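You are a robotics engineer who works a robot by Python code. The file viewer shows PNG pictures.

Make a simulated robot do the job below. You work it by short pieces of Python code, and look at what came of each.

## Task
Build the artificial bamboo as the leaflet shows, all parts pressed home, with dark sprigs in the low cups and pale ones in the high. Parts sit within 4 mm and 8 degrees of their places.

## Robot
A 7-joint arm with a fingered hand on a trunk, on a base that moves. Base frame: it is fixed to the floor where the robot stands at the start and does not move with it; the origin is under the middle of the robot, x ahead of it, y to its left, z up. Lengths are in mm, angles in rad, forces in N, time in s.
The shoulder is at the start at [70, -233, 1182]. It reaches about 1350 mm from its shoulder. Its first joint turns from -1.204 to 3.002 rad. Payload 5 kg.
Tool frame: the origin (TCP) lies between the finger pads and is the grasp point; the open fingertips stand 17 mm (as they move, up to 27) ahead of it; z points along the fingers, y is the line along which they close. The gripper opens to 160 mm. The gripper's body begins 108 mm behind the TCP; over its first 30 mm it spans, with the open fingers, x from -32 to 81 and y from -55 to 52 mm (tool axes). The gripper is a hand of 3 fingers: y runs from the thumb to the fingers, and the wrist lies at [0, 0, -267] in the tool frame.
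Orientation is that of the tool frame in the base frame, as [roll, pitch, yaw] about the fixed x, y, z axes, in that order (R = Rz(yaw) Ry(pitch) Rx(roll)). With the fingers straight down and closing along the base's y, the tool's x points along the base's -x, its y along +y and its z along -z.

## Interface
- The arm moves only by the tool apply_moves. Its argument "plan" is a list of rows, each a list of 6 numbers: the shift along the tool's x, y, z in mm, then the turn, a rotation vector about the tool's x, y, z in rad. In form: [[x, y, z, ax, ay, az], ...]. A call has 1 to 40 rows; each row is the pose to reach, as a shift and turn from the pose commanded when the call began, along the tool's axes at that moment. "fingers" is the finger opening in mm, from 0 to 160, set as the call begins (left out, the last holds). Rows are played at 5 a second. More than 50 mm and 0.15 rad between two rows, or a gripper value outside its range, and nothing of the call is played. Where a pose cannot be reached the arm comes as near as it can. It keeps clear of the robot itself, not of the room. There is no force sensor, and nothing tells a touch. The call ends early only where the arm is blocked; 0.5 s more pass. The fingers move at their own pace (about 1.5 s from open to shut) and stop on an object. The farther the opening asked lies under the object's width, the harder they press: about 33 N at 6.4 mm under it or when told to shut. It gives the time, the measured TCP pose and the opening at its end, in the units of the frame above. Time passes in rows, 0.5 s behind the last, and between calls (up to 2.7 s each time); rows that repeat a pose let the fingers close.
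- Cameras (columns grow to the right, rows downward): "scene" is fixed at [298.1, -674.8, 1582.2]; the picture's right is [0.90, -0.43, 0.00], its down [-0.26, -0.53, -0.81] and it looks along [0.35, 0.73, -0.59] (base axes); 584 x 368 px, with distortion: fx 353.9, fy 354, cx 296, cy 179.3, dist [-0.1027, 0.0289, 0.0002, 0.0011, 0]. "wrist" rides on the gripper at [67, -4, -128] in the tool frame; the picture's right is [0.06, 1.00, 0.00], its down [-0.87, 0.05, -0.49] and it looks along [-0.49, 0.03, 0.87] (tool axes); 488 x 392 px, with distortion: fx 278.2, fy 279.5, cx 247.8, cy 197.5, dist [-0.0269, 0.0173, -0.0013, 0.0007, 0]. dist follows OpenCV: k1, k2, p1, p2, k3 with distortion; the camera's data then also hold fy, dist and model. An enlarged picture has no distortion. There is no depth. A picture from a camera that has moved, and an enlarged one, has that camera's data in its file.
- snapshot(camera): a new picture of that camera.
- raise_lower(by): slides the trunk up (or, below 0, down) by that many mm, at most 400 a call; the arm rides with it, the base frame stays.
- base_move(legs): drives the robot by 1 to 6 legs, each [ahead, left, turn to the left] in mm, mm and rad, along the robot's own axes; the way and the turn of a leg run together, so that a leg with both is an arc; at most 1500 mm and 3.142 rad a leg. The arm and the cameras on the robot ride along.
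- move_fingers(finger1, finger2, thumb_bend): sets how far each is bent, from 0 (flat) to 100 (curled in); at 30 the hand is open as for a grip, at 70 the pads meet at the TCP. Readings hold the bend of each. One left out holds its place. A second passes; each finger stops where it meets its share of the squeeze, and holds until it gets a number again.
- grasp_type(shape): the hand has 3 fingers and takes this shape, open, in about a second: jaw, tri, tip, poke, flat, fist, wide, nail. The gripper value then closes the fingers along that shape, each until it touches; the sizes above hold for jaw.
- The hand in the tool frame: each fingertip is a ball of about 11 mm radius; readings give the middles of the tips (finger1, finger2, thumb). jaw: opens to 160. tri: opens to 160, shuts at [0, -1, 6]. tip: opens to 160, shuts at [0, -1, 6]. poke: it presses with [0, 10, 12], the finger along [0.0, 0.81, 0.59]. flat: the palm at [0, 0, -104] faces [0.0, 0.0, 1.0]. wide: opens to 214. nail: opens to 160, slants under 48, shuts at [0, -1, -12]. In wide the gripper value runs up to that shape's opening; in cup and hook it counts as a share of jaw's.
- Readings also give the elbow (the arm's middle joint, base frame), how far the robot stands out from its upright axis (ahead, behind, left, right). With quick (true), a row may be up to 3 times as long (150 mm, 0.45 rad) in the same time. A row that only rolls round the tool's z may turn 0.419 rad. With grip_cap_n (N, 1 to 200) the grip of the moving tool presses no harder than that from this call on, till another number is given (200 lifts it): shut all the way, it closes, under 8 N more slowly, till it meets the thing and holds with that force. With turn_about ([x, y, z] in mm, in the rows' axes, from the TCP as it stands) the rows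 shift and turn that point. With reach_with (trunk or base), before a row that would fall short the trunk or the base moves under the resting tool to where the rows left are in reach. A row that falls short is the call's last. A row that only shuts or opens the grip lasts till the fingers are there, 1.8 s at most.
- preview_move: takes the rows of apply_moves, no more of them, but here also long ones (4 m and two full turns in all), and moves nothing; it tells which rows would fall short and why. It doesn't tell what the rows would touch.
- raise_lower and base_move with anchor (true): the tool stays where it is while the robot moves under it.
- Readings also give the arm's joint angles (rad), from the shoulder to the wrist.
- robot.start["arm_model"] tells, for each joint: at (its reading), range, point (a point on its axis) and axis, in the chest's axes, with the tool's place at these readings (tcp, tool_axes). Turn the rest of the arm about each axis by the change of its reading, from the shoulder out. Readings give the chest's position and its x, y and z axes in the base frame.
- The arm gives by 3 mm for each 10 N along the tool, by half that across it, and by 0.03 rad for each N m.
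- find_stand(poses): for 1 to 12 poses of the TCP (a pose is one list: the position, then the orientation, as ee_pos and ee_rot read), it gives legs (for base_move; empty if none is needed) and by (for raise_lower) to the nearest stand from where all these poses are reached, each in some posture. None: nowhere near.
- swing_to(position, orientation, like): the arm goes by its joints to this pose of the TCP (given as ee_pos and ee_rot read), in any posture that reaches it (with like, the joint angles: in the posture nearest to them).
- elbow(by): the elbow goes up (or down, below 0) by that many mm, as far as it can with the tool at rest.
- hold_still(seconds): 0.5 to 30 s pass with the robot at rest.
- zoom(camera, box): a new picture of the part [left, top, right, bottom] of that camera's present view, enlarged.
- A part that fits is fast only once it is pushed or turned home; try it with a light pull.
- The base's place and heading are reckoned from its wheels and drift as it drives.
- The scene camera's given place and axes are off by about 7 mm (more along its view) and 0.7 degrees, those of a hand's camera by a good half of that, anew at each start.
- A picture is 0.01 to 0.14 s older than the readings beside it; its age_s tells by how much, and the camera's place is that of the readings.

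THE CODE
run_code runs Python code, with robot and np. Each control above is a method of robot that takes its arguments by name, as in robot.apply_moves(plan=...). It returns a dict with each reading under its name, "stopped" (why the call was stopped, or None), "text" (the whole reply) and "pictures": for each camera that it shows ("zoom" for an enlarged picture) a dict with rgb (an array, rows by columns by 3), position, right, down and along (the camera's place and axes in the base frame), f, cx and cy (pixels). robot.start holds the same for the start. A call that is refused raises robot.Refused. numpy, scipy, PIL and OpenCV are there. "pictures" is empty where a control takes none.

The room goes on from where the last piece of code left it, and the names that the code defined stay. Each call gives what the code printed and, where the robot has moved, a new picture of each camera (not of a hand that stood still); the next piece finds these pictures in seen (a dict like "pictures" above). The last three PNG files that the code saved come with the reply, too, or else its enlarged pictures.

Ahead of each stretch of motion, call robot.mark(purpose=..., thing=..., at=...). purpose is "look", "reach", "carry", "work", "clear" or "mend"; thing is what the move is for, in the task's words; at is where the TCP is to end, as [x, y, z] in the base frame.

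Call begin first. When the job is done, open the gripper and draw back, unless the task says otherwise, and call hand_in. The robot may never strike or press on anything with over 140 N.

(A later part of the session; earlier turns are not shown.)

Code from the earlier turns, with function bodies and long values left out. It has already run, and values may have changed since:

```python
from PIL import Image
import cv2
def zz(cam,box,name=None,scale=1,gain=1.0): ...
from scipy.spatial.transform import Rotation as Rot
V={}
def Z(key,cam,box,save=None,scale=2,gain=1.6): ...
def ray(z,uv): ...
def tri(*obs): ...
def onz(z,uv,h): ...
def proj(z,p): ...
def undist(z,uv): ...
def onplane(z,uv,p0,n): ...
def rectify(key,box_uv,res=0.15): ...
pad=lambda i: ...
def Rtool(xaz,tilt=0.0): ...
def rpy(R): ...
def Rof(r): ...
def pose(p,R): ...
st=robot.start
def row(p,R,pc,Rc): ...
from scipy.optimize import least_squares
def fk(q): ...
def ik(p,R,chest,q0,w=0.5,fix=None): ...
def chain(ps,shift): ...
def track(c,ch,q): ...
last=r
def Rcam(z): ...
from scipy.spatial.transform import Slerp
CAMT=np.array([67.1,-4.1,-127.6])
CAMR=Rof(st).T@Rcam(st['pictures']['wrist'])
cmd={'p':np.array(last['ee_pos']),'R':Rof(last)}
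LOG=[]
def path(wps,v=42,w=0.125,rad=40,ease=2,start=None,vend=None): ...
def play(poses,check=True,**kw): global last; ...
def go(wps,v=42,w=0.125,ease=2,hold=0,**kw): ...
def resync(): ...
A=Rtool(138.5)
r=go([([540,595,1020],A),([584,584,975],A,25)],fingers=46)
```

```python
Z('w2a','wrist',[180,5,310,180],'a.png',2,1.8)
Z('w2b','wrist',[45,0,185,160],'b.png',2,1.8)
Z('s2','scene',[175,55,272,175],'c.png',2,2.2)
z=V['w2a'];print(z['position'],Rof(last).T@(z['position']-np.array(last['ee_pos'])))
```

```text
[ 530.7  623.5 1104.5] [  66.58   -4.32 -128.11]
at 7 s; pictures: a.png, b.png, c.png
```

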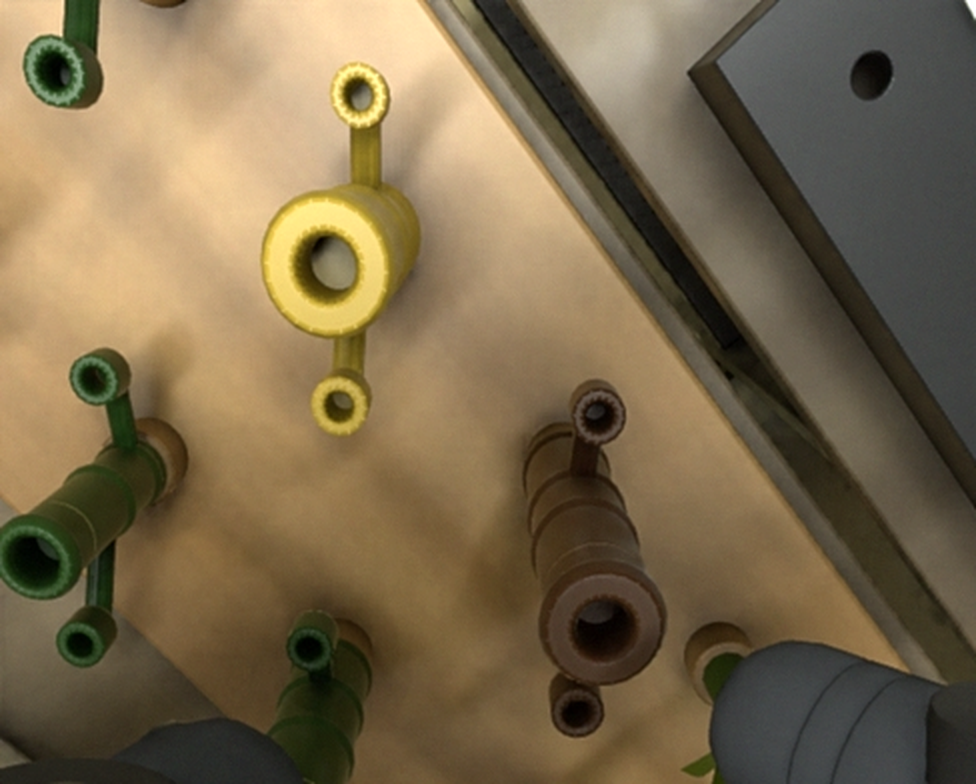

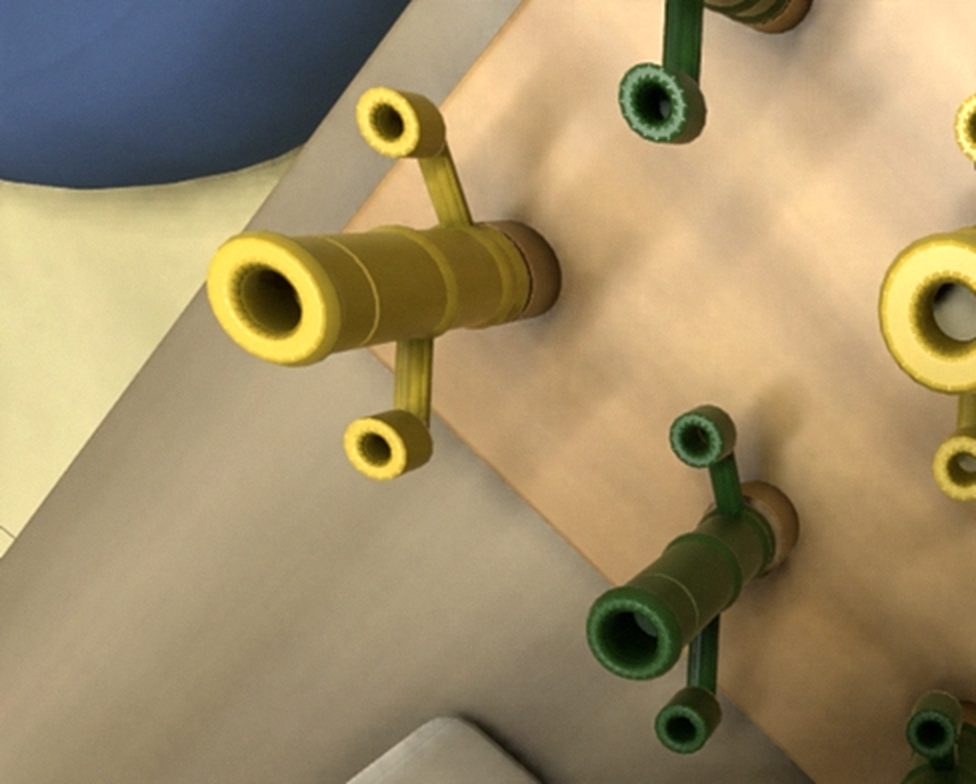

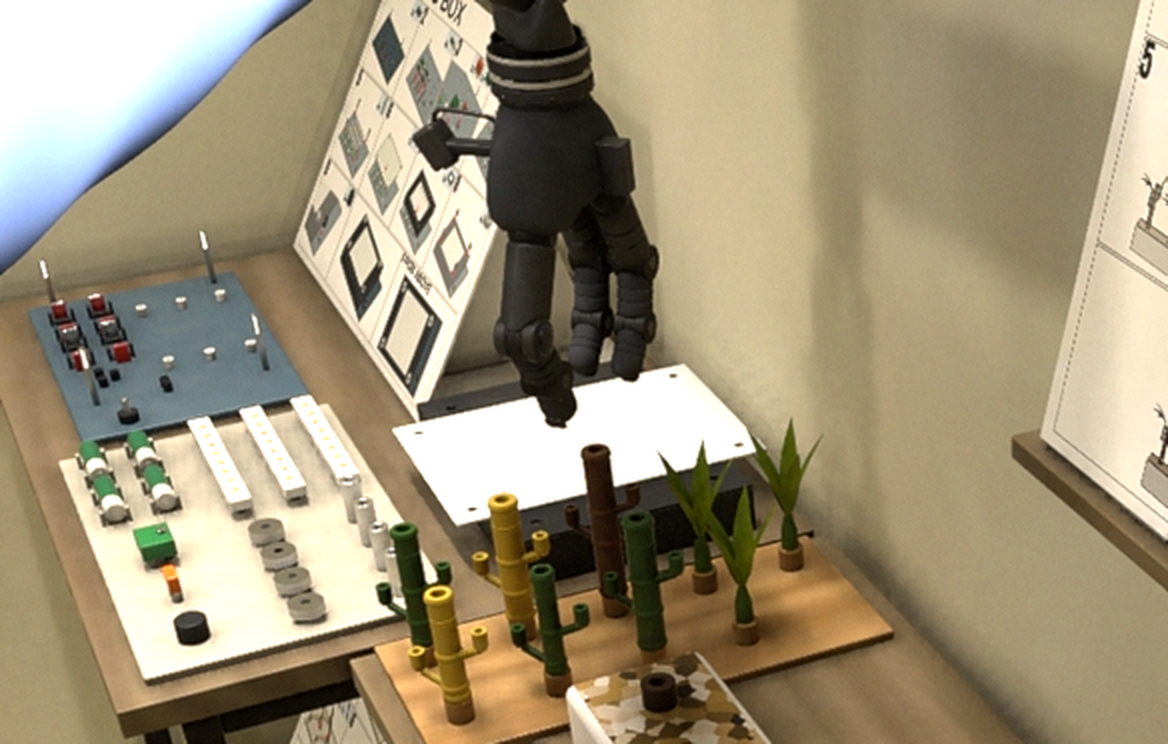

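```python
OBS=[]
for k,o in pts_.items() if False else []: pass
def add(key,**kw):
    for n,uv in kw.items(): OBS.append((key,n,np.array(uv,float)))
add('s_st',Y2top=(247,405),G2top=(183,286),G3top=(442,362),Y1top=(367,231),G1top=(620,264),B1top=(541,137),Y2lo=(206,513),Y2hi=(324,476),G2lo=(145,392),G2hi=(255,353),G3lo=(396,470),G3hi=(514,432),Y1lo=(325,338),Y1hi=(438,298),G1lo=(570,373),G1hi=(691,334),B1lo=(496,246),B1hi=(610,205),sB=(659,570),C3t1=(968,107),C3t2=(906,77),C3t3=(826,100),C3t4=(921,145),bc1=(245,718),bc2=(1096,478))
add('s_pl',sB=(410,90),sG=(523,244),sY=(653,419))
add('w0a',Y2top=(419,340),G2top=(743,361),G3top=(381,538),Y1top=(689,579),Y2lo=(454,178),Y2hi=(325,339),G2lo=(757,199),G2hi=(628,359),G3lo=(418,377),G3hi=(296,527),Y1lo=(707,412),Y1hi=(586,567),bc1=(229,53))
add('w0b',G1top=(311,366),B1top=(649,416),G1lo=(352,170),G1hi=(218,339),B1lo=(668,214),B1hi=(536,387),C3t1=(474,739),C3t2=(598,718),C3t3=(621,639),C3t4=(418,678),bc2=(73,424))
add('w0c',sB=(765,457),sG=(434,456),sY=(100,455))
add('w1a',Y2top=(228,367),Y2lo=(347,170),G2top=(568,398),G2lo=(667,197),G2hi=(513,377),G3top=(272,567),G3lo=(382,371),G3hi=(236,538),Y1top=(587,619),Y1lo=(678,415),Y1hi=(533,587),G1lo=(393,615),B1lo=(682,663),bc1=(180,12))
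add('w1b',G1top=(268,391),B1top=(603,455),B1hi=(548,405),C3t1=(623,763),C3t2=(748,740),C3t3=(742,659),C3t4=(534,699))
add('w2a',Y1top=(326,264),Y1lo=(360,95),Y1hi=(339,405),B1top=(603,627),B1lo=(599,414),B1hi=(576,711),G1lo=(311,649),G3top=(34,559),G3lo=(94,378),G3hi=(81,643),G2hi=(56,70))
add('w2b',Y2top=(268,300),Y2lo=(387,122),Y2hi=(374,448),G2hi=(653,102),G3top=(631,636),G3lo=(696,438),G3hi=(681,727))
CAL={'w':np.zeros(6),'s':np.zeros(6),'e0':np.zeros(3),'st':{}}
MAP={}
def sid(z): return tuple(np.round(z['position'],1))
STA0=sid(V['w0a'])
def campose(z,cal=None,noise=True):
    cal=cal or CAL
    if isinstance(z,str): z=V[z]
    if '_R' not in z: z['_R']=Rcam(z)
    R=z['_R'];p=np.array(z['position'],float)
    c=cal['w'] if z['cam']=='wrist' else cal['s']
    p=p+R@c[:3];R=R@Rot.from_rotvec(c[3:]).as_matrix()
    if z['cam']=='wrist':
        if sid(z)==STA0:
            Q=Rot.from_rotvec([0,0,cal['e0'][2]]).as_matrix();p=Q@p+[cal['e0'][0],cal['e0'][1],0];R=Q@R
        d=cal['st'].get(sid(z))
        if d is not None and noise: p=p+d[:3];R=Rot.from_rotvec(d[3:]).as_matrix()@R
    return p,R
def proj(z,P,cal=None):
    if isinstance(z,str): z=V[z]
    p,R=campose(z,cal);q=(np.array(P,float)-p)@R;s=z.get('scale',1)
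    return np.stack([(q[...,0]/q[...,2]*z['f']+z['cx']+.5)*s-.5,(q[...,1]/q[...,2]*z['f']+z['cy']+.5)*s-.5],-1)
def ray(z,uv):
    if isinstance(z,str): z=V[z]
    s=z.get('scale',1);p,R=campose(z)
    d=R@np.array([((uv[0]+.5)/s-.5-z['cx'])/z['f'],((uv[1]+.5)/s-.5-z['cy'])/z['f'],1]);return p,d/np.linalg.norm(d)
EXTRA=[]  # functions(MAP)->residual list
def BA(verbose=True):
    names=sorted({n for _,n,_ in OBS if len({sid(V[k]) for k,m,_ in OBS if m==n})>1})
    sts=sorted({sid(V[k]) for k,_,_ in OBS if V[k]['cam']=='wrist'})
    ob={}
    for k,n,uv in OBS:
        if n in names: ob.setdefault(k,[]).append((names.index(n),uv))
    ob={k:(np.array([a for a,_ in o]),np.array([b for _,b in o])) for k,o in ob.items()}
    x0=np.concatenate([CAL['w'],CAL['s'],CAL['e0']]+[CAL['st'].get(s,np.zeros(6)) for s in sts]+[MAP[n] if n in MAP else tri(*[(k,uv) for k,m,uv in OBS if m==n])[0] for n in names])
    ns=15+6*len(sts)
    sig=np.concatenate([[3,3,3,.006,.006,.006],[6,6,10,.01,.01,.01],[5,5,.01]]+[[.4,.4,.4,.001,.001,.001]]*len(sts))
    def un(x): return {'w':x[:6],'s':x[6:12],'e0':x[12:15],'st':{s:x[15+6*i:21+6*i] for i,s in enumerate(sts)}},x[ns:].reshape(-1,3)
    def f(x):
        cal,P=un(x);e=[x[:ns]/sig]
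        for k,(ii,uv) in ob.items(): e.append(((proj(k,P[ii],cal)-uv)/1.3).ravel())
        M=dict(zip(names,P))
        for g in EXTRA: e.append(np.atleast_1d(g(M)))
        return np.concatenate(e)
    s=least_squares(f,x0,x_scale=np.concatenate([sig,np.ones(3*len(names))]),loss='soft_l1',f_scale=2)
    cal,P=un(s.x);CAL.update(cal);MAP.update(dict(zip(names,P)))
    sd=np.sqrt(np.diag(np.linalg.inv(s.jac.T@s.jac)))
    if verbose:
        print('w',cal['w'][:3],np.degrees(cal['w'][3:]),'sd',sd[:3],np.degrees(sd[3:6]));print('s',cal['s'][:3],np.degrees(cal['s'][3:]),'e0',cal['e0'][:2],np.degrees(cal['e0'][2]))
        print('rms',{k:round(float(np.sqrt(((proj(k,P[ii])-uv)**2).mean())),1) for k,(ii,uv) in ob.items()})
        print('st',[d[:3].round(1).tolist() for d in cal['st'].values()])
    return dict(zip(names,sd[ns:].reshape(-1,3)))
sd=BA()
for n in sorted(MAP): print(n,MAP[n],sd[n])
```

```text
w [ 0.29 -0.86 -1.65] [-0.23  0.4  -0.02] sd [2.59 2.48 2.85] [0.13 0.16 0.2 ]
s [-10.3    2.56  10.06] [ 0.08  0.41 -0.14] e0 [-3.38  7.6 ] -0.2661691413023468
rms {'s_st': 0.7, 's_pl': 0.2, 'w0a': 0.8, 'w0b': 0.7, 'w0c': 0.3, 'w1a': 0.8, 'w1b': 0.7, 'w2a': 0.5, 'w2b': 0.3}
st [[-0.0, -0.1, 0.0], [-0.0, 0.0, 0.2], [0.1, 0.1, -0.2]]
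B1hi [609.35 582.08 894.4 ] [2.43 2.56 3.26]
B1lo [574.34 614.55 869.94] [2.44 2.63 3.29]
B1top [591.83 598.38 917.12] [2.41 2.58 3.23]
C3t1 [751.43 596.17 895.79] [2.89 2.87 3.35]
C3t2 [739.13 628.15 896.08] [2.93 2.95 3.36]
C3t3 [706.43 626.64 894.5 ] [2.82 2.88 3.34]
C3t4 [724.37 574.81 895.85] [2.75 2.75 3.32]
G1hi [613.09 506.43 880.44] [2.31 2.35 3.27]
G1lo [577.67 538.85 856.37] [2.27 2.39 3.28]
G1top [595.24 522.77 903.05] [2.26 2.34 3.22]
G2hi [478.09 576.51 869.62] [2.16 2.39 3.23]
G2lo [443.1  608.98 845.74] [2.23 2.5  3.31]
G2top [460.61 592.89 892.16] [2.18 2.42 3.22]
G3hi [547.03 503.34 859.97] [2.11 2.22 3.25]
G3lo [511.71 536.01 836.31] [2.13 2.29 3.29]
G3top [529.45 519.86 882.73] [2.09 2.24 3.21]
Y1hi [543.86 579.25 874.01] [2.28 2.47 3.25]
Y1lo [508.85 611.77 849.74] [2.32 2.56 3.29]
Y1top [526.1  595.71 896.48] [2.28 2.5  3.22]
Y2hi [481.23 500.65 862.3 ] [1.97 2.13 3.23]
Y2lo [445.93 533.03 838.21] [2.02 2.22 3.26]
Y2top [463.64 517.16 884.95] [1.97 2.16 3.18]
bc1 [438.74 479.72 789.06] [1.94 2.09 3.37]
bc2 [755.54 493.22 791.64] [2.82 2.68 3.55]
sB [560.85 383.87 871.18] [1.97 1.93 3.24]
sG [566.54 269.3  871.05] [1.89 1.71 3.28]
sY [572.28 154.5  871.44] [1.87 1.66 3.32]
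at 7 s; pictures: none, as the robot has not moved
```

```python
def lev(M):
    e=[(M['bc1'][2]-M['bc2'][2])/.5,(M['sB'][2]-M['sG'][2])/.2,(M['sY'][2]-M['sG'][2])/.2]
    for s in ('B1','G1','G2','G3','Y1','Y2'):
        e+=list(((M[s+'hi']+M[s+'lo'])/2-M[s+'top'])[:2]/.35)
    return np.array(e)
EXTRA[:]=[lev]
sd=BA()
for n in ('B1top','G1top','Y1top','G2top','Y2top','G3top','sB','sG','sY','bc1','bc2'): print(n,MAP[n],sd[n])
def toolpose(z):
    if isinstance(z,str): z=V[z]
    R=Rcam(z)@CAMR.T;return np.array(z['position'])-R@CAMT,R
def show(key,name,pts=(),balls=(),lines=(),gain=2.0):
    z=V[key];s=z['scale'];im=cv2.resize(np.clip(z['rgb']*gain,0,255).astype(np.uint8),None,fx=s,fy=s,interpolation=cv2.INTER_CUBIC)
    p,R=campose(z);I=lambda u:(int(round(u[0]*16)),int(round(u[1]*16)))
    for P in pts: cv2.circle(im,I(proj(z,P)),40,(255,0,0),-1,cv2.LINE_AA,4)
    for P,r in balls:
        d=np.array(P)-p;d/=np.linalg.norm(d);a=np.cross(d,[0.1,0.2,1]);a/=np.linalg.norm(a);b=np.cross(d,a)
        t=np.linspace(0,2*np.pi,40)[:,None];lines=list(lines)+[P+r*(a*np.cos(t)+b*np.sin(t))]
    for L in lines: cv2.polylines(im,[np.array([I(u) for u in proj(z,np.array(L))],np.int32)],False,(0,255,255),1,cv2.LINE_AA,4)
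    Image.fromarray(im).save(name)
Z('w2c','wrist',[150,120,350,270])
Z('s2b','scene',[195,85,260,135])
tp,tR=toolpose('w2c');print(tp,last['ee_pos'])
tips=[tp+tR@np.array(t) for t in [[15,34.4,5.6],[-15,34.4,5.6],[0,-35.3,5.1]]]
show('w2c','a.png',balls=[(t,11) for t in tips],pts=[tp],gain=3)
show('s2b','b.png',balls=[(t,11) for t in tips],pts=[tp],gain=2.5)
```

```text
w [-1.08 -0.65 -1.4 ] [-0.08  0.46 -0.02] sd [2.51 2.46 2.76] [0.1  0.15 0.19]
s [-9.75  2.16  9.31] [-0.03  0.35  0.04] e0 [-3.69  8.31] -0.30796206713199953
rms {'s_st': 0.7, 's_pl': 0.3, 'w0a': 0.7, 'w0b': 0.8, 'w0c': 0.3, 'w1a': 0.8, 'w1b': 0.7, 'w2a': 0.6, 'w2b': 0.3}
st [[0.0, -0.1, 0.2], [-0.0, 0.0, 0.2], [0.0, 0.1, -0.3]]
B1top [591.01 597.56 916.33] [2.38 2.51 3.16]
G1top [594.41 522.04 902.18] [2.22 2.27 3.16]
Y1top [525.18 594.89 895.96] [2.23 2.42 3.17]
G2top [459.64 592.04 891.94] [2.13 2.33 3.18]
Y2top [462.69 516.41 884.62] [1.92 2.07 3.16]
G3top [528.48 519.11 882.18] [2.04 2.16 3.17]
sB [559.82 383.35 870.35] [1.9  1.88 3.19]
sG [565.36 268.83 870.33] [1.8  1.67 3.2 ]
sY [571.16 154.17 870.35] [1.78 1.63 3.2 ]
bc1 [437.44 479.13 789.13] [1.84 1.99 3.36]
bc2 [754.84 492.88 789.53] [2.81 2.62 3.39]
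[583.71 582.21 976.88] [583.6, 582.8, 976.4]
at 7 s; pictures: a.png, b.png
```

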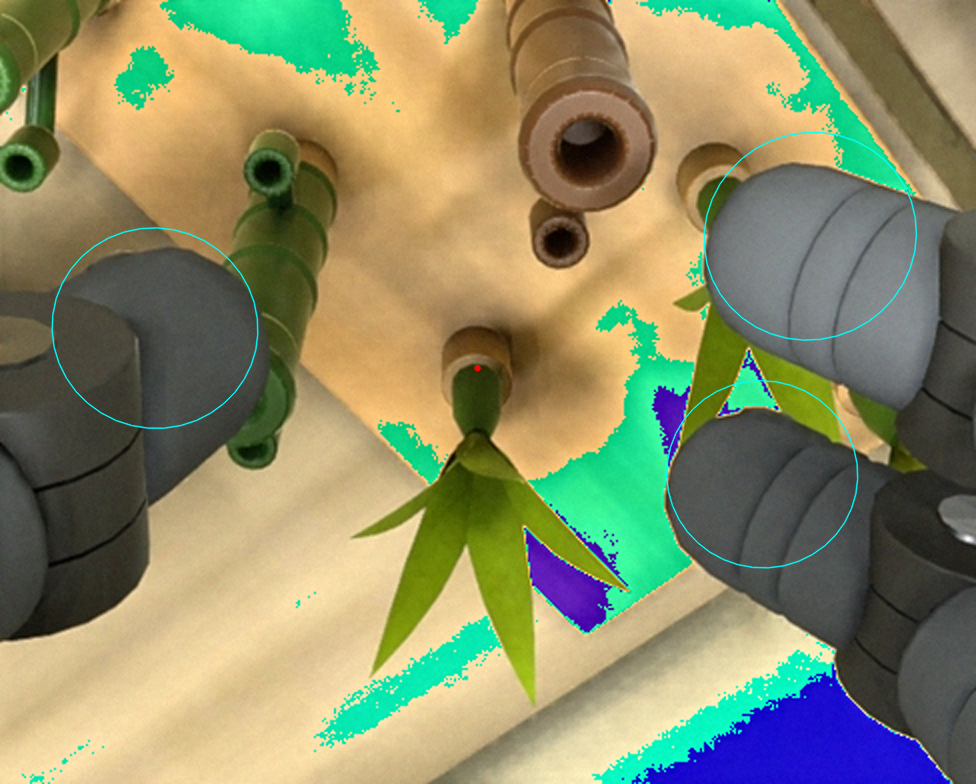

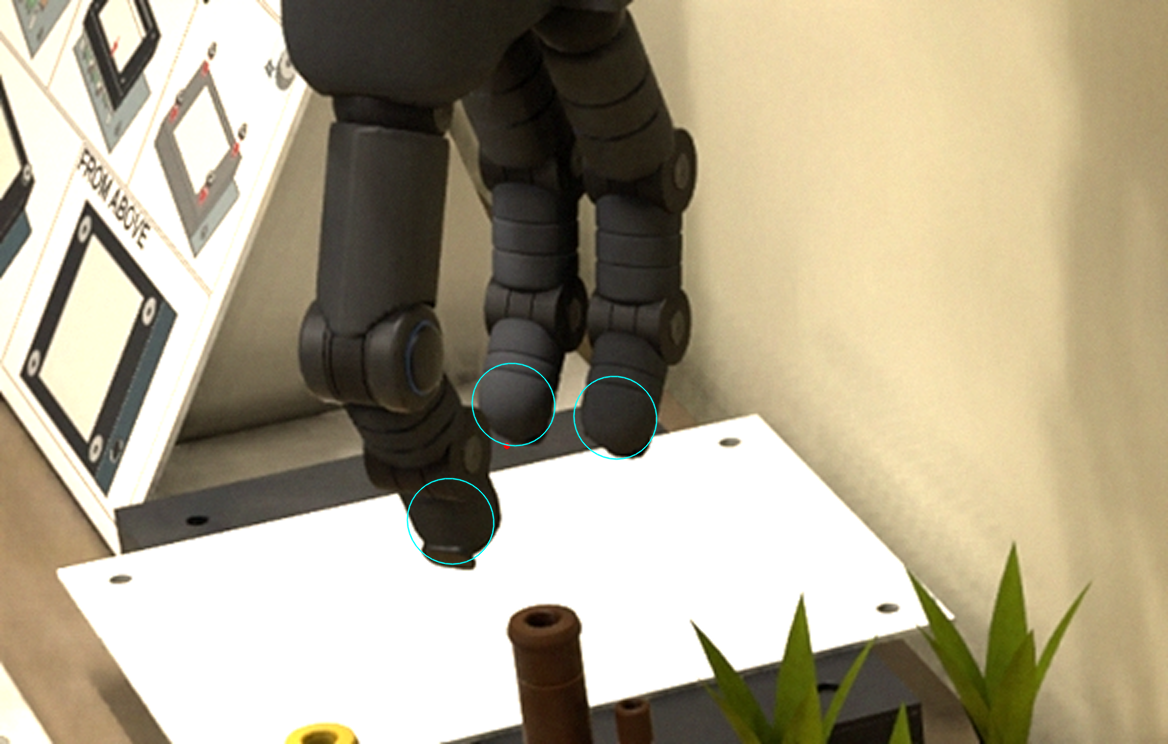

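```python
def show(key,name,pts=(),balls=(),lines=(),gain=2.0,ret=False):
    z=V[key];s=z['scale'];im=cv2.resize(np.clip(z['rgb'].astype(float)*gain,0,255).astype(np.uint8),None,fx=s,fy=s,interpolation=cv2.INTER_CUBIC)
    p,R=campose(z);I=lambda u:(int(round(u[0]*16)),int(round(u[1]*16)))
    for P in pts: cv2.circle(im,I(proj(z,P)),32,(255,0,0),-1,cv2.LINE_AA,4)
    lines=list(lines)
    for P,r in balls:
        d=np.array(P)-p;d/=np.linalg.norm(d);a=np.cross(d,[0.1,0.2,1]);a/=np.linalg.norm(a);b=np.cross(d,a)
        t=np.linspace(0,2*np.pi,40)[:,None];lines.append(P+r*(a*np.cos(t)+b*np.sin(t)))
    for L in lines: cv2.polylines(im,[np.array([I(u) for u in proj(z,np.array(L))],np.int32)],False,(0,255,255),1,cv2.LINE_AA,4)
    if ret: return im
    Image.fromarray(im).save(name)
add('w2c',f1a=(803,258),f2a=(757,497),tha=(163,345));add('s2b',f1a=(519,404),f2a=(619,416),tha=(455,521))
tipsA=dict(zip(('f1a','f2a','tha'),tips))
def tipc(M): return np.concatenate([(M[k]-v)/np.array([1.2,1.2,2.]) for k,v in tipsA.items()])
EXTRA[:]=[lev,tipc]
sd=BA()
for n in ('B1top','G1top','Y1top','G2top','Y2top','G3top','sB','sG','sY','bc1','bc2'): print(n,MAP[n],sd[n])
print([tR.T@(MAP[k]-tp) for k in tipsA])
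for s in ('B1','G1','G2','G3','Y1','Y2'):
    d=MAP[s+'hi']-MAP[s+'lo'];print(s,np.degrees(np.arctan2(d[1],d[0])).round(1),np.hypot(*d[:2])/2,MAP[s+'top'][2]-MAP[s+'hi'][2],MAP[s+'top'][2]-MAP[s+'lo'][2])
d=MAP['sY']-MAP['sB'];print(np.degrees(np.arctan2(d[1],d[0])))
```

```text
w [-1.2  -2.72 -1.77] [-0.12  0.56 -0.13] sd [0.86 0.94 1.22] [0.09 0.11 0.12]
s [-6.51  2.86  8.14] [-0.01  0.18  0.  ] e0 [-3.3   8.85] -0.33573107552600395
rms {'s_st': 0.8, 's_pl': 0.3, 'w0a': 0.8, 'w0b': 0.8, 'w0c': 0.3, 'w1a': 0.8, 'w1b': 0.7, 'w2a': 0.6, 'w2b': 0.3, 'w2c': 0.4, 's2b': 0.9}
st [[0.0, -0.1, 0.1], [-0.0, 0.0, 0.2], [-0.0, 0.1, -0.4]]
B1top [589.63 598.83 915.71] [0.72 0.72 1.17]
G1top [593.41 523.28 901.41] [0.72 0.69 1.18]
Y1top [523.79 596.02 895.34] [0.72 0.71 1.17]
G2top [458.2  593.02 891.32] [0.76 0.73 1.18]
Y2top [461.49 517.39 883.87] [0.69 0.67 1.16]
G3top [527.28 520.23 881.46] [0.67 0.66 1.17]
sB [559.24 384.48 869.23] [0.81 0.77 1.29]
sG [565.07 269.7  869.2 ] [0.97 0.83 1.3 ]
sY [571.16 154.81 869.19] [1.15 1.   1.32]
bc1 [436.31 480.06 788.27] [0.76 0.75 1.28]
bc2 [754.18 494.46 788.6 ] [1.11 0.99 1.33]
[array([14.79, 34.11,  5.63]), array([-15.33,  34.11,   4.86]), array([  0.01, -34.66,   5.49])]
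B1 -42.7 23.942609534358308 22.823517810099816 47.106299037622875
G1 -42.0 24.09815412100373 22.768590926624142 46.50433858839824
G2 -42.6 23.900579392932315 22.718693117339967 46.33508862391375
G3 -42.6 24.096984092071818 22.87232125323942 46.380892088518976
Y1 -42.7 23.93330799566261 22.54929072676805 46.66554098068366
Y2 -42.4 23.966691290115403 22.740337231772628 46.68793263902114
-87.02980095153276
at 7 s; pictures: none, as the robot has not moved
```

```python
def sync(key=None):
    """take the resting hand's measured pose (reading + camera place) as the commanded one"""
    z=seen['wrist'] if key is None else V[key]
    p,R=toolpose(z);p2,R2=np.array(last['ee_pos']),Rof(last)
    cmd['p']=(p+p2)/2;cmd['R']=Rot.from_matrix([R,R2]).mean().as_matrix()
sync()
A=Rtool(137.5)
g=MAP['B1top']+[0,0,-6.5]-A[:,1]*2.0
robot.mark(purpose='reach',thing='brown stalk',at=list(g))
go([(g+[0,0,28],A,25),(g,A,16)])
r=go([(g,A)],ease=1,hold=1,fingers=0,grip_cap_n=30)
print(r['bend'])
```

```text
t 8.7 n 6 ee [588.3, 596.8, 908.6] err [ 0.  -0.6 -0.6] [0.09 0.07 0.18] gap 47.7 tips [[15.0, 34.8, 5.6], [-14.8, 33.8, 5.6], [0.4, -35.3, 5.1]] q [ 2.   -0.23 -1.94  1.42 -1.16  0.48  2.4 ] stop None
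t 11.2 n 3 ee [588.5, 596.9, 908.7] err [ 0.2 -0.5 -0.5] [0.14 0.02 0.18] gap 7.2 tips [[15.1, 12.0, 5.1], [-14.4, 13.8, 6.7], [0.7, -12.0, 3.3]] q [ 2.   -0.23 -1.94  1.42 -1.16  0.48  2.4 ] stop None
[69.0, 69.0, 69.0]
at 11 s; pictures: scene, wrist
```

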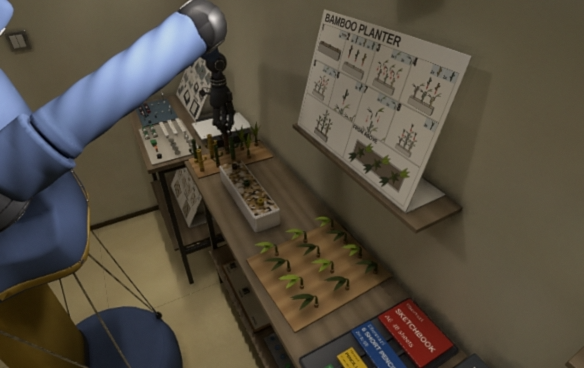

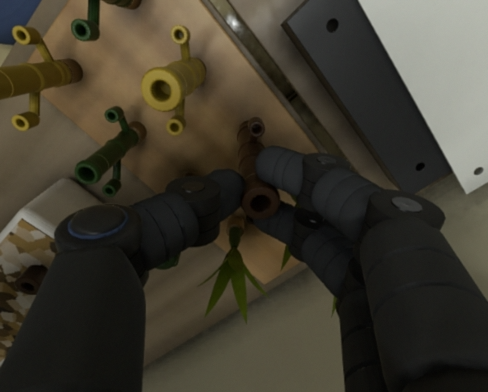

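```python
Z('w3','wrist',[195,105,325,245])
Z('s3','scene',[195,110,275,180])
tp,tR=toolpose('w3')
tips=[tp+tR@np.array(t) for t in last['fingertips']]
P=[MAP['B1top'],MAP['B1lo'],MAP['B1hi']]
show('w3','a.png',balls=[(t,11) for t in tips],pts=P,gain=3.5)
show('s3','b.png',balls=[(t,11) for t in tips],pts=P,gain=2.5)
```

```text
at 11 s; pictures: a.png, b.png
```

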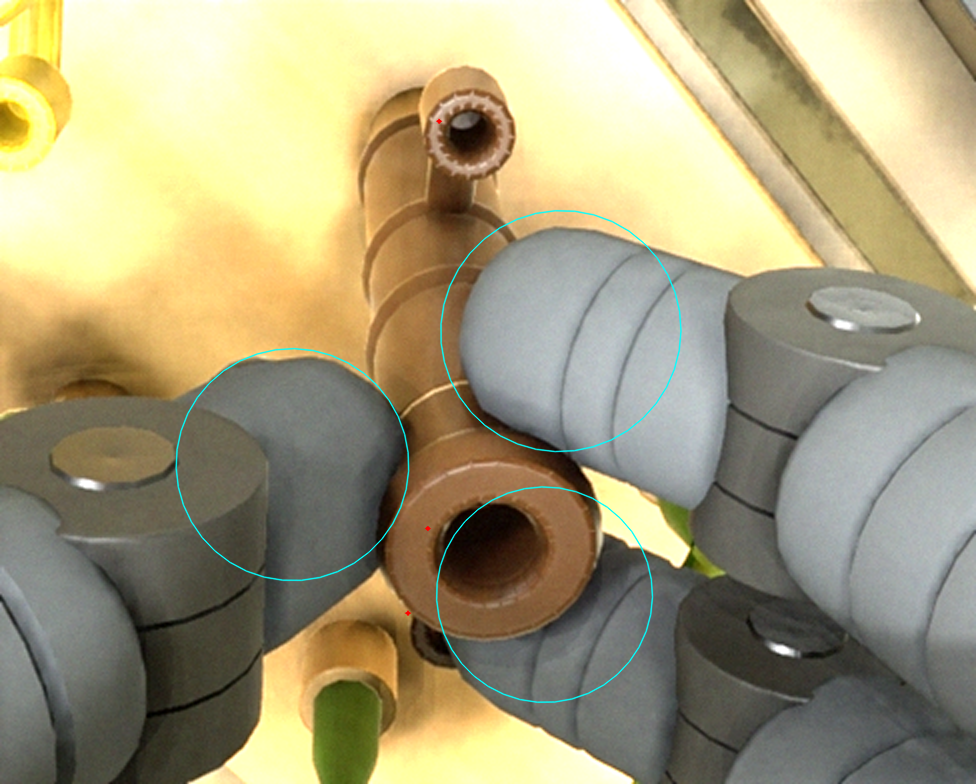

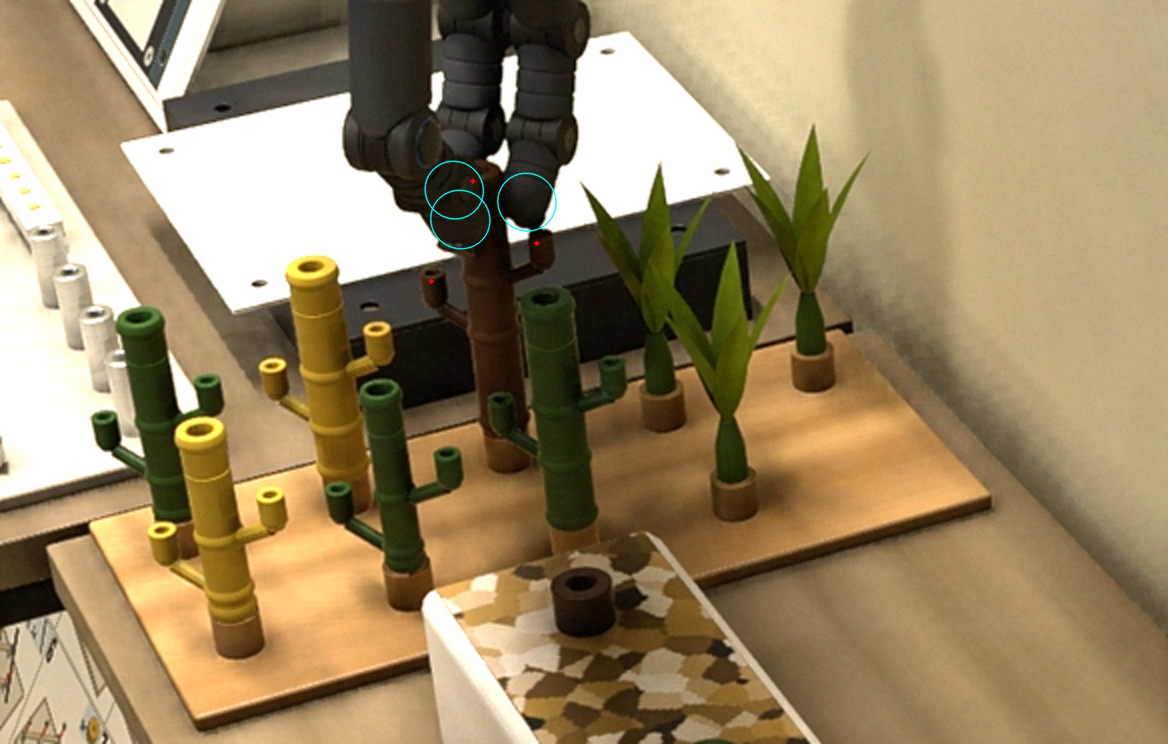

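```python
def Rz(d): return Rot.from_rotvec([0,0,np.radians(d)]).as_matrix()
SM={'top':np.zeros(3),'hi':np.array([24,0,-22.7]),'lo':np.array([-24,0,-46.6])}
def fitpose(obs,p,R,model=SM,sig=(5,5,5,.1,.1,.1),extra=None):
    sig=np.array(sig)
    def un(x): return p+x[:3],Rot.from_rotvec(x[3:]).as_matrix()@R
    def f(x):
        pp,RR=un(x);e=[x/sig]
        for o in obs:
            k,n,uv=o[:3];e.append((proj(k,pp+RR@model[n])-uv)/(o[3] if len(o)>3 else 1.5))
        if extra: e.append(extra(pp,RR))
        return np.concatenate(e)
    s=least_squares(f,np.zeros(6),x_scale=sig);sd=np.sqrt(np.diag(np.linalg.inv(s.jac.T@s.jac)))
    pp,RR=un(s.x);print('fit',pp,'tilt',np.degrees(RR[:2,2]),'yaw',np.degrees(np.arctan2(RR[1,0],RR[0,0])).round(1),'sd',sd[:3],np.degrees(sd[3:]),'res',(s.fun[6:]).round(1))
    return pp,RR
pp,RR=fitpose([('w3','top',(491,549)),('w3','lo',(469,133)),('s3','lo',(433,272)),('s3','hi',(542,234)),('s3','top',(484,166),4)],MAP['B1top'],Rz(-42.5))
print(pp-MAP['B1top'],tR.T@(pp-tp),tR.T@RR[:,2],pp-109*RR[:,2])
```

```text
fit [594.04 602.56 917.55] tilt [2.65 2.27] yaw -43.4 sd [0.24 0.18 0.4 ] [0.72 0.55 1.53] res [ 0.   0.1 -0.2 -0.3  1.  -0.5  0.1 -0.1 -0.9  1. ]
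[4.4  3.73 1.84] [-0.46  6.46 -8.46] [-0.    0.06 -1.  ] [589.   598.24 808.75]
at 11 s; pictures: none, as the robot has not moved
```

```python
HELD={}
def sethold(pp,RR,key):
    tp,tR=toolpose(key);HELD['p']=tR.T@(pp-tp);HELD['R']=tR.T@RR
def tool_for(pp,RR):
    R=RR@HELD['R'].T;return np.array(pp,float)-R@HELD['p'],R
sethold(pp,RR,'w3')
UP=np.array([0,0,1.])
tgt=MAP['sB']+UP*(109+26)
e=tool_for(tgt,Rz(-42))
robot.mark(purpose='carry',thing='brown stalk',at=list(tool_for(MAP['sB']+UP*109,Rz(-42))[0]))
c=cmd['p'].copy()
r=go([(c+RR[:,2]*22,cmd['R'],12),(c+[0,0,130],e[1],40),(np.r_[e[0][:2]+[4,35],c[2]+132],e[1]),(e[0],e[1],25)])
```

```text
t 14.5 n 14 ee [555.9, 378.4, 994.7] err [ 0.8 -1.9 -0.7] [-0.1   0.18  0.04] gap 7.1 tips [[15.3, 12.7, 5.8], [-14.4, 13.8, 6.7], [0.7, -12.0, 3.3]] q [ 2.13  0.2  -1.88  1.9  -1.17  0.4   2.42] stop None
at 14 s; pictures: scene, wrist
```

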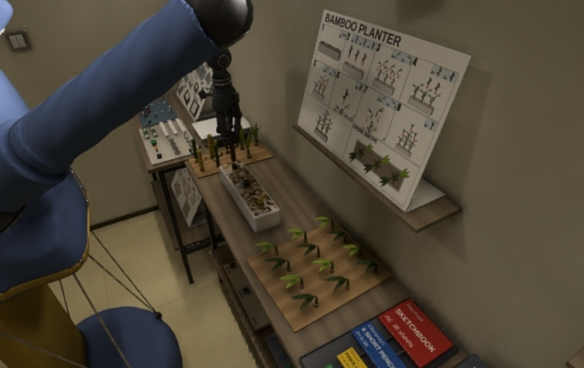

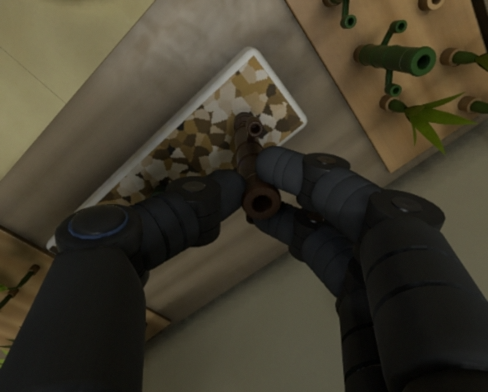

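```python
def circ(c,r,R=np.eye(3)):
    t=np.linspace(0,2*np.pi,37)[:,None];return c+r*(R[:,0]*np.cos(t)+R[:,1]*np.sin(t))
Z('w4','wrist',[205,100,305,225]);Z('s4','scene',[190,115,287,177]);Z('w4b','wrist',[330,0,488,160])
tp,tR=toolpose('w4');pp=tp+tR@HELD['p'];RR=tR@HELD['R'];print(pp,pp-120*RR[:,2],MAP['sB'])
P=[pp+RR@SM[k] for k in SM]+[MAP['sB'],pp-120*RR[:,2]]
L=[circ(MAP['sB'],10.5),circ(pp-109*RR[:,2],8.7,RR)]
show('w4','a.png',pts=P,lines=L,gain=3.5);show('s4','b.png',pts=P,gain=2.5)
show('w4b','c.png',pts=[MAP[k] for k in ('G1top','G1lo','G1hi','G3hi')],gain=2.2)
```

```text
[ 559.17  383.36 1002.97] [558.69 383.44 882.97] [559.24 384.48 869.23]
at 14 s; pictures: a.png, b.png, c.png
```

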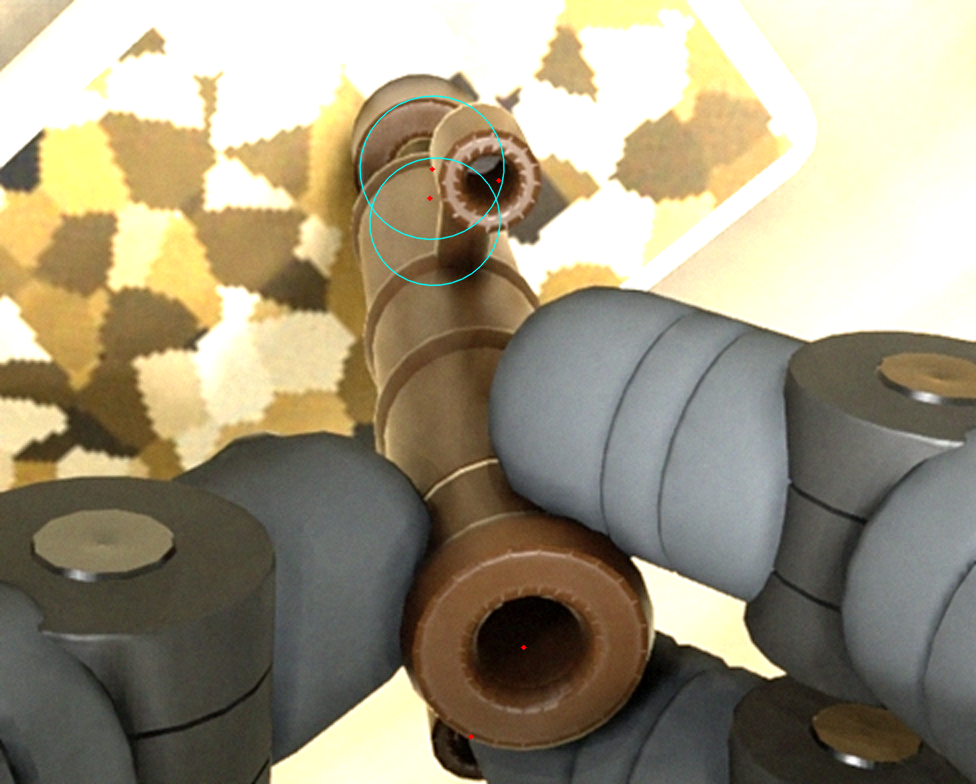

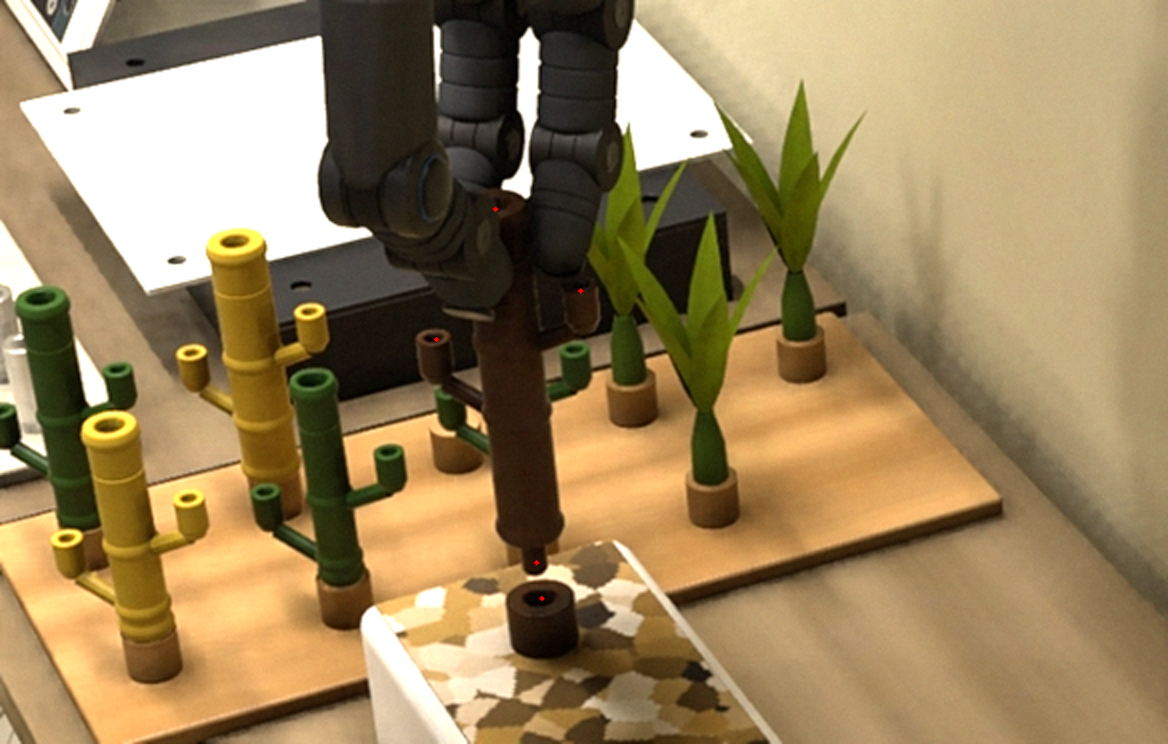

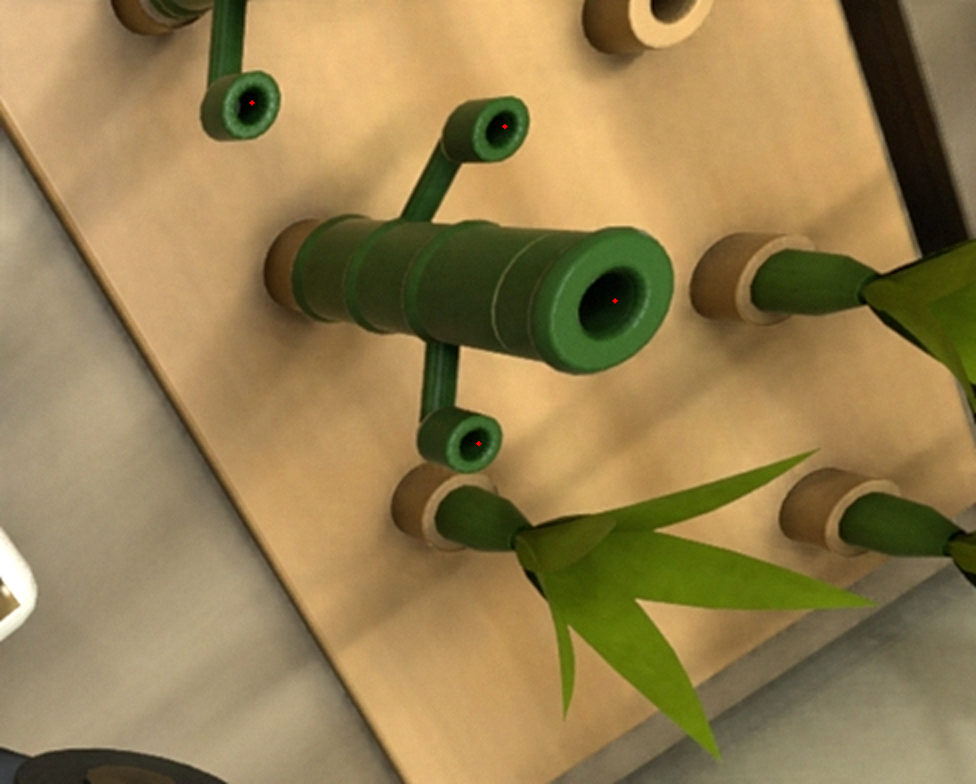

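```python
add('w4b',G1top=(612,302),G1lo=(503,128),G1hi=(476,443),G3hi=(250,105))
OBS.append(('w4','sB',np.array([424.,170])))
sd=BA();print(MAP['sB'],MAP['sG'],MAP['sY'])
SMb=dict(SM,peg=np.array([0,0,-121.]),bot=np.array([0,0,-106.]))
pp,RR=fitpose([('w4','top',(530,650)),('w4','lo',(489,181)),('s4','lo',(434,340)),('s4','peg',(534,566)),('w4','bot',(426,226),4)],pp,RR,SMb)
sethold(pp,RR,'w4');peg=pp+RR@SMb['peg'];d=MAP['sB']-peg;print('peg',peg,'d',d)
sync('w4');c=cmd['p'].copy()
go([(c+[d[0],d[1],d[2]+5],cmd['R'],6),(c+[d[0],d[1],d[2]-7],cmd['R'],5)],ease=1)
```

```text
w [-1.04 -2.91 -1.88] [-0.13  0.56 -0.13] sd [0.77 0.87 1.11] [0.08 0.1  0.1 ]
s [-9.09  2.43  7.25] [-0.03  0.29  0.01] e0 [-3.56  8.76] -0.35412236213243053
rms {'s_st': 0.8, 's_pl': 0.5, 'w0a': 0.8, 'w0b': 0.8, 'w0c': 0.4, 'w1a': 0.8, 'w1b': 0.7, 'w2a': 0.6, 'w2b': 0.3, 'w2c': 0.4, 's2b': 1.0, 'w4b': 0.4, 'w4': 0.5}
st [[-0.0, -0.1, 0.1], [-0.0, 0.0, 0.3], [0.0, 0.1, -0.0], [-0.0, -0.1, -0.3]]
[558.69 383.94 869.54] [564.6  269.59 869.48] [570.6  154.76 869.47]
fit [ 559.64  384.01 1003.11] tilt [1.04 0.55] yaw -40.2 sd [0.26 0.16 0.41] [0.29 0.2  0.6 ] res [-0.   0.1 -0.2 -0.5  0.8 -0.5 -0.   0.3  0.2  0.4]
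peg [557.44 382.86 882.13] d [  1.25   1.09 -12.59]
t 16.0 n 5 ee [557.3, 380.8, 974.4] err [ 0.6  0.9 -0.4] [-0.07 -0.03 -0.03] gap 7.1 tips [[14.8, 13.8, 5.1], [-14.4, 13.8, 6.7], [0.7, -12.0, 3.3]] q [ 2.11  0.2  -1.9   1.9  -1.15  0.38  2.42] stop None
at 16 s; pictures: scene, wrist
```

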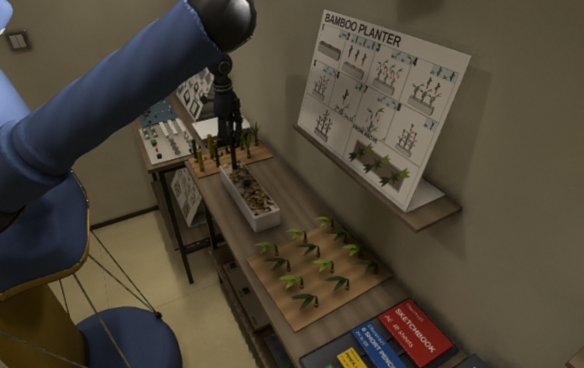

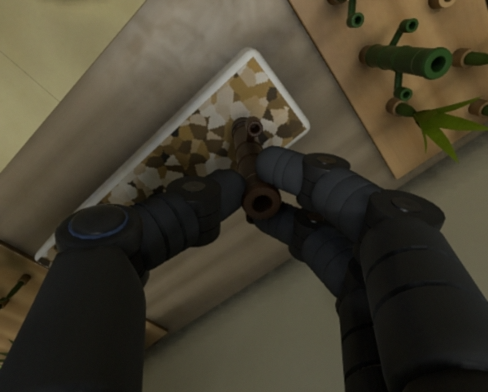

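```python
def zbox(key,cam,P,half=None,**kw):
    """enlarge around a point of the room"""
    z=dict(seen[cam]);z['cam']=cam;z['scale']=1;z.pop('_R',None)
    p,R=campose(z);q=(np.array(P,float)-p)@R
    K=np.array([[z['f'],0,z['cx']],[0,z['fy'],z['cy']],[0,0,1]])
    u=cv2.projectPoints(q[None],np.zeros(3),np.zeros(3),K,z['dist'])[0][0,0]
    H,W=z['rgb'].shape[:2];hx=half or W/12;hy=hx*H/W
    u=np.clip(u,[hx,hy],[W-hx,H-hy])
    return Z(key,cam,[float(u[0]-hx),float(u[1]-hy),float(u[0]+hx),float(u[1]+hy)],**kw)
zbox('s5','scene',MAP['sB']+UP*55)
tp,tR=toolpose(seen['wrist']);pp=tp+tR@HELD['p'];RR=tR@HELD['R'];print(pp,pp+RR@SMb['peg'])
show('s5','a.png',pts=[pp+RR@SMb[k] for k in ('lo','hi')],gain=3)
```

```text
[561.23 385.34 982.46] [558.7  384.07 861.49]
at 16 s; pictures: a.png
```

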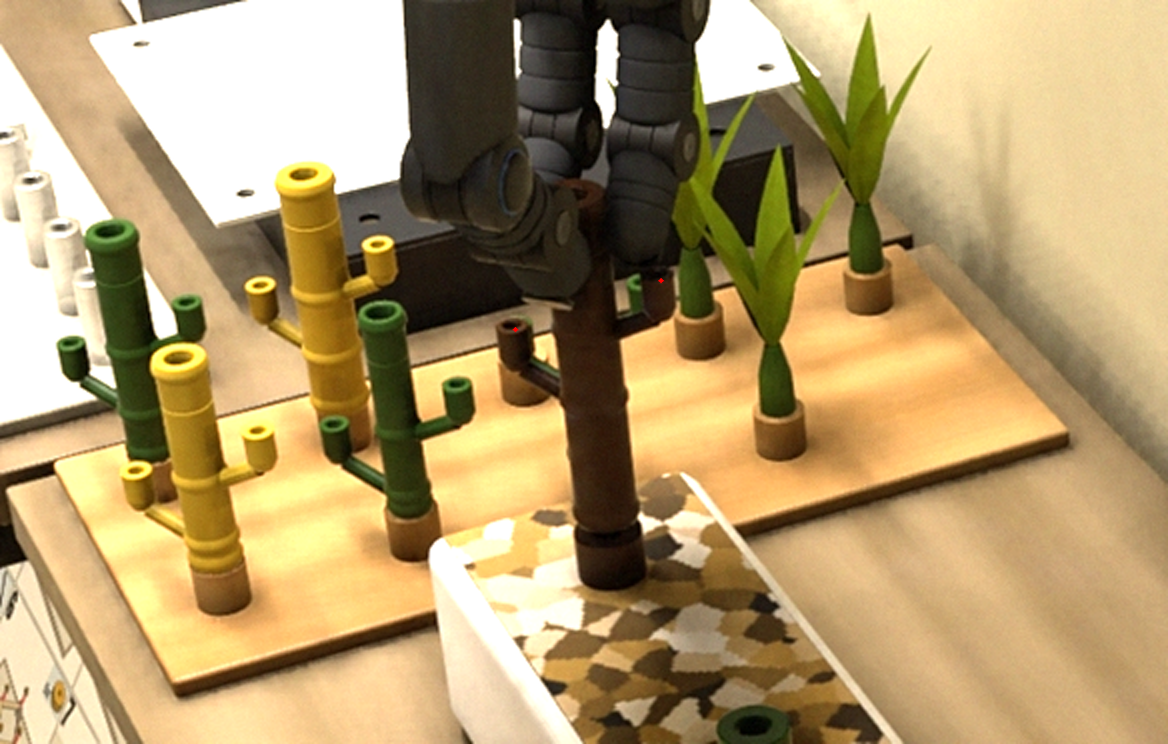

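```python
e=tool_for(MAP['sB']+UP*(109-6.5),Rz(-42))
robot.mark(purpose='work',thing='brown stalk',at=list(tool_for(MAP['sB']+UP*109,Rz(-42))[0]))
sync('s5') if False else None
p,R=toolpose(seen['wrist']);cmd['p']=(p+np.array(last['ee_pos']))/2
go([(e[0],e[1],4)],ease=1,hold=1)
zbox('s6','scene',MAP['sB']+UP*55);Z('w6','wrist',[205,100,305,225])
tp,tR=toolpose('w6');pp=tp+tR@HELD['p'];RR=tR@HELD['R'];print(pp,pp+RR@SMb['peg'])
show('s6','a.png',pts=[pp+RR@SMb[k] for k in ('lo','hi')],gain=3)
show('w6','b.png',pts=[pp+RR@SMb[k] for k in ('lo','top')],gain=3)
```

```text
t 17.2 n 5 ee [553.8, 379.3, 969.2] err [-0.2 -0.   6.3] [ 0.18 -0.46 -0.06] gap 7.2 tips [[15.2, 12.1, 5.6], [-14.9, 13.5, 4.6], [0.7, -12.0, 3.3]] q [ 2.1   0.21 -1.9   1.93 -1.14  0.33  2.47] stop None
[559.2  382.89 978.06] [559.9  383.34 857.06]
at 17 s; pictures: scene, wrist, a.png, b.png
```

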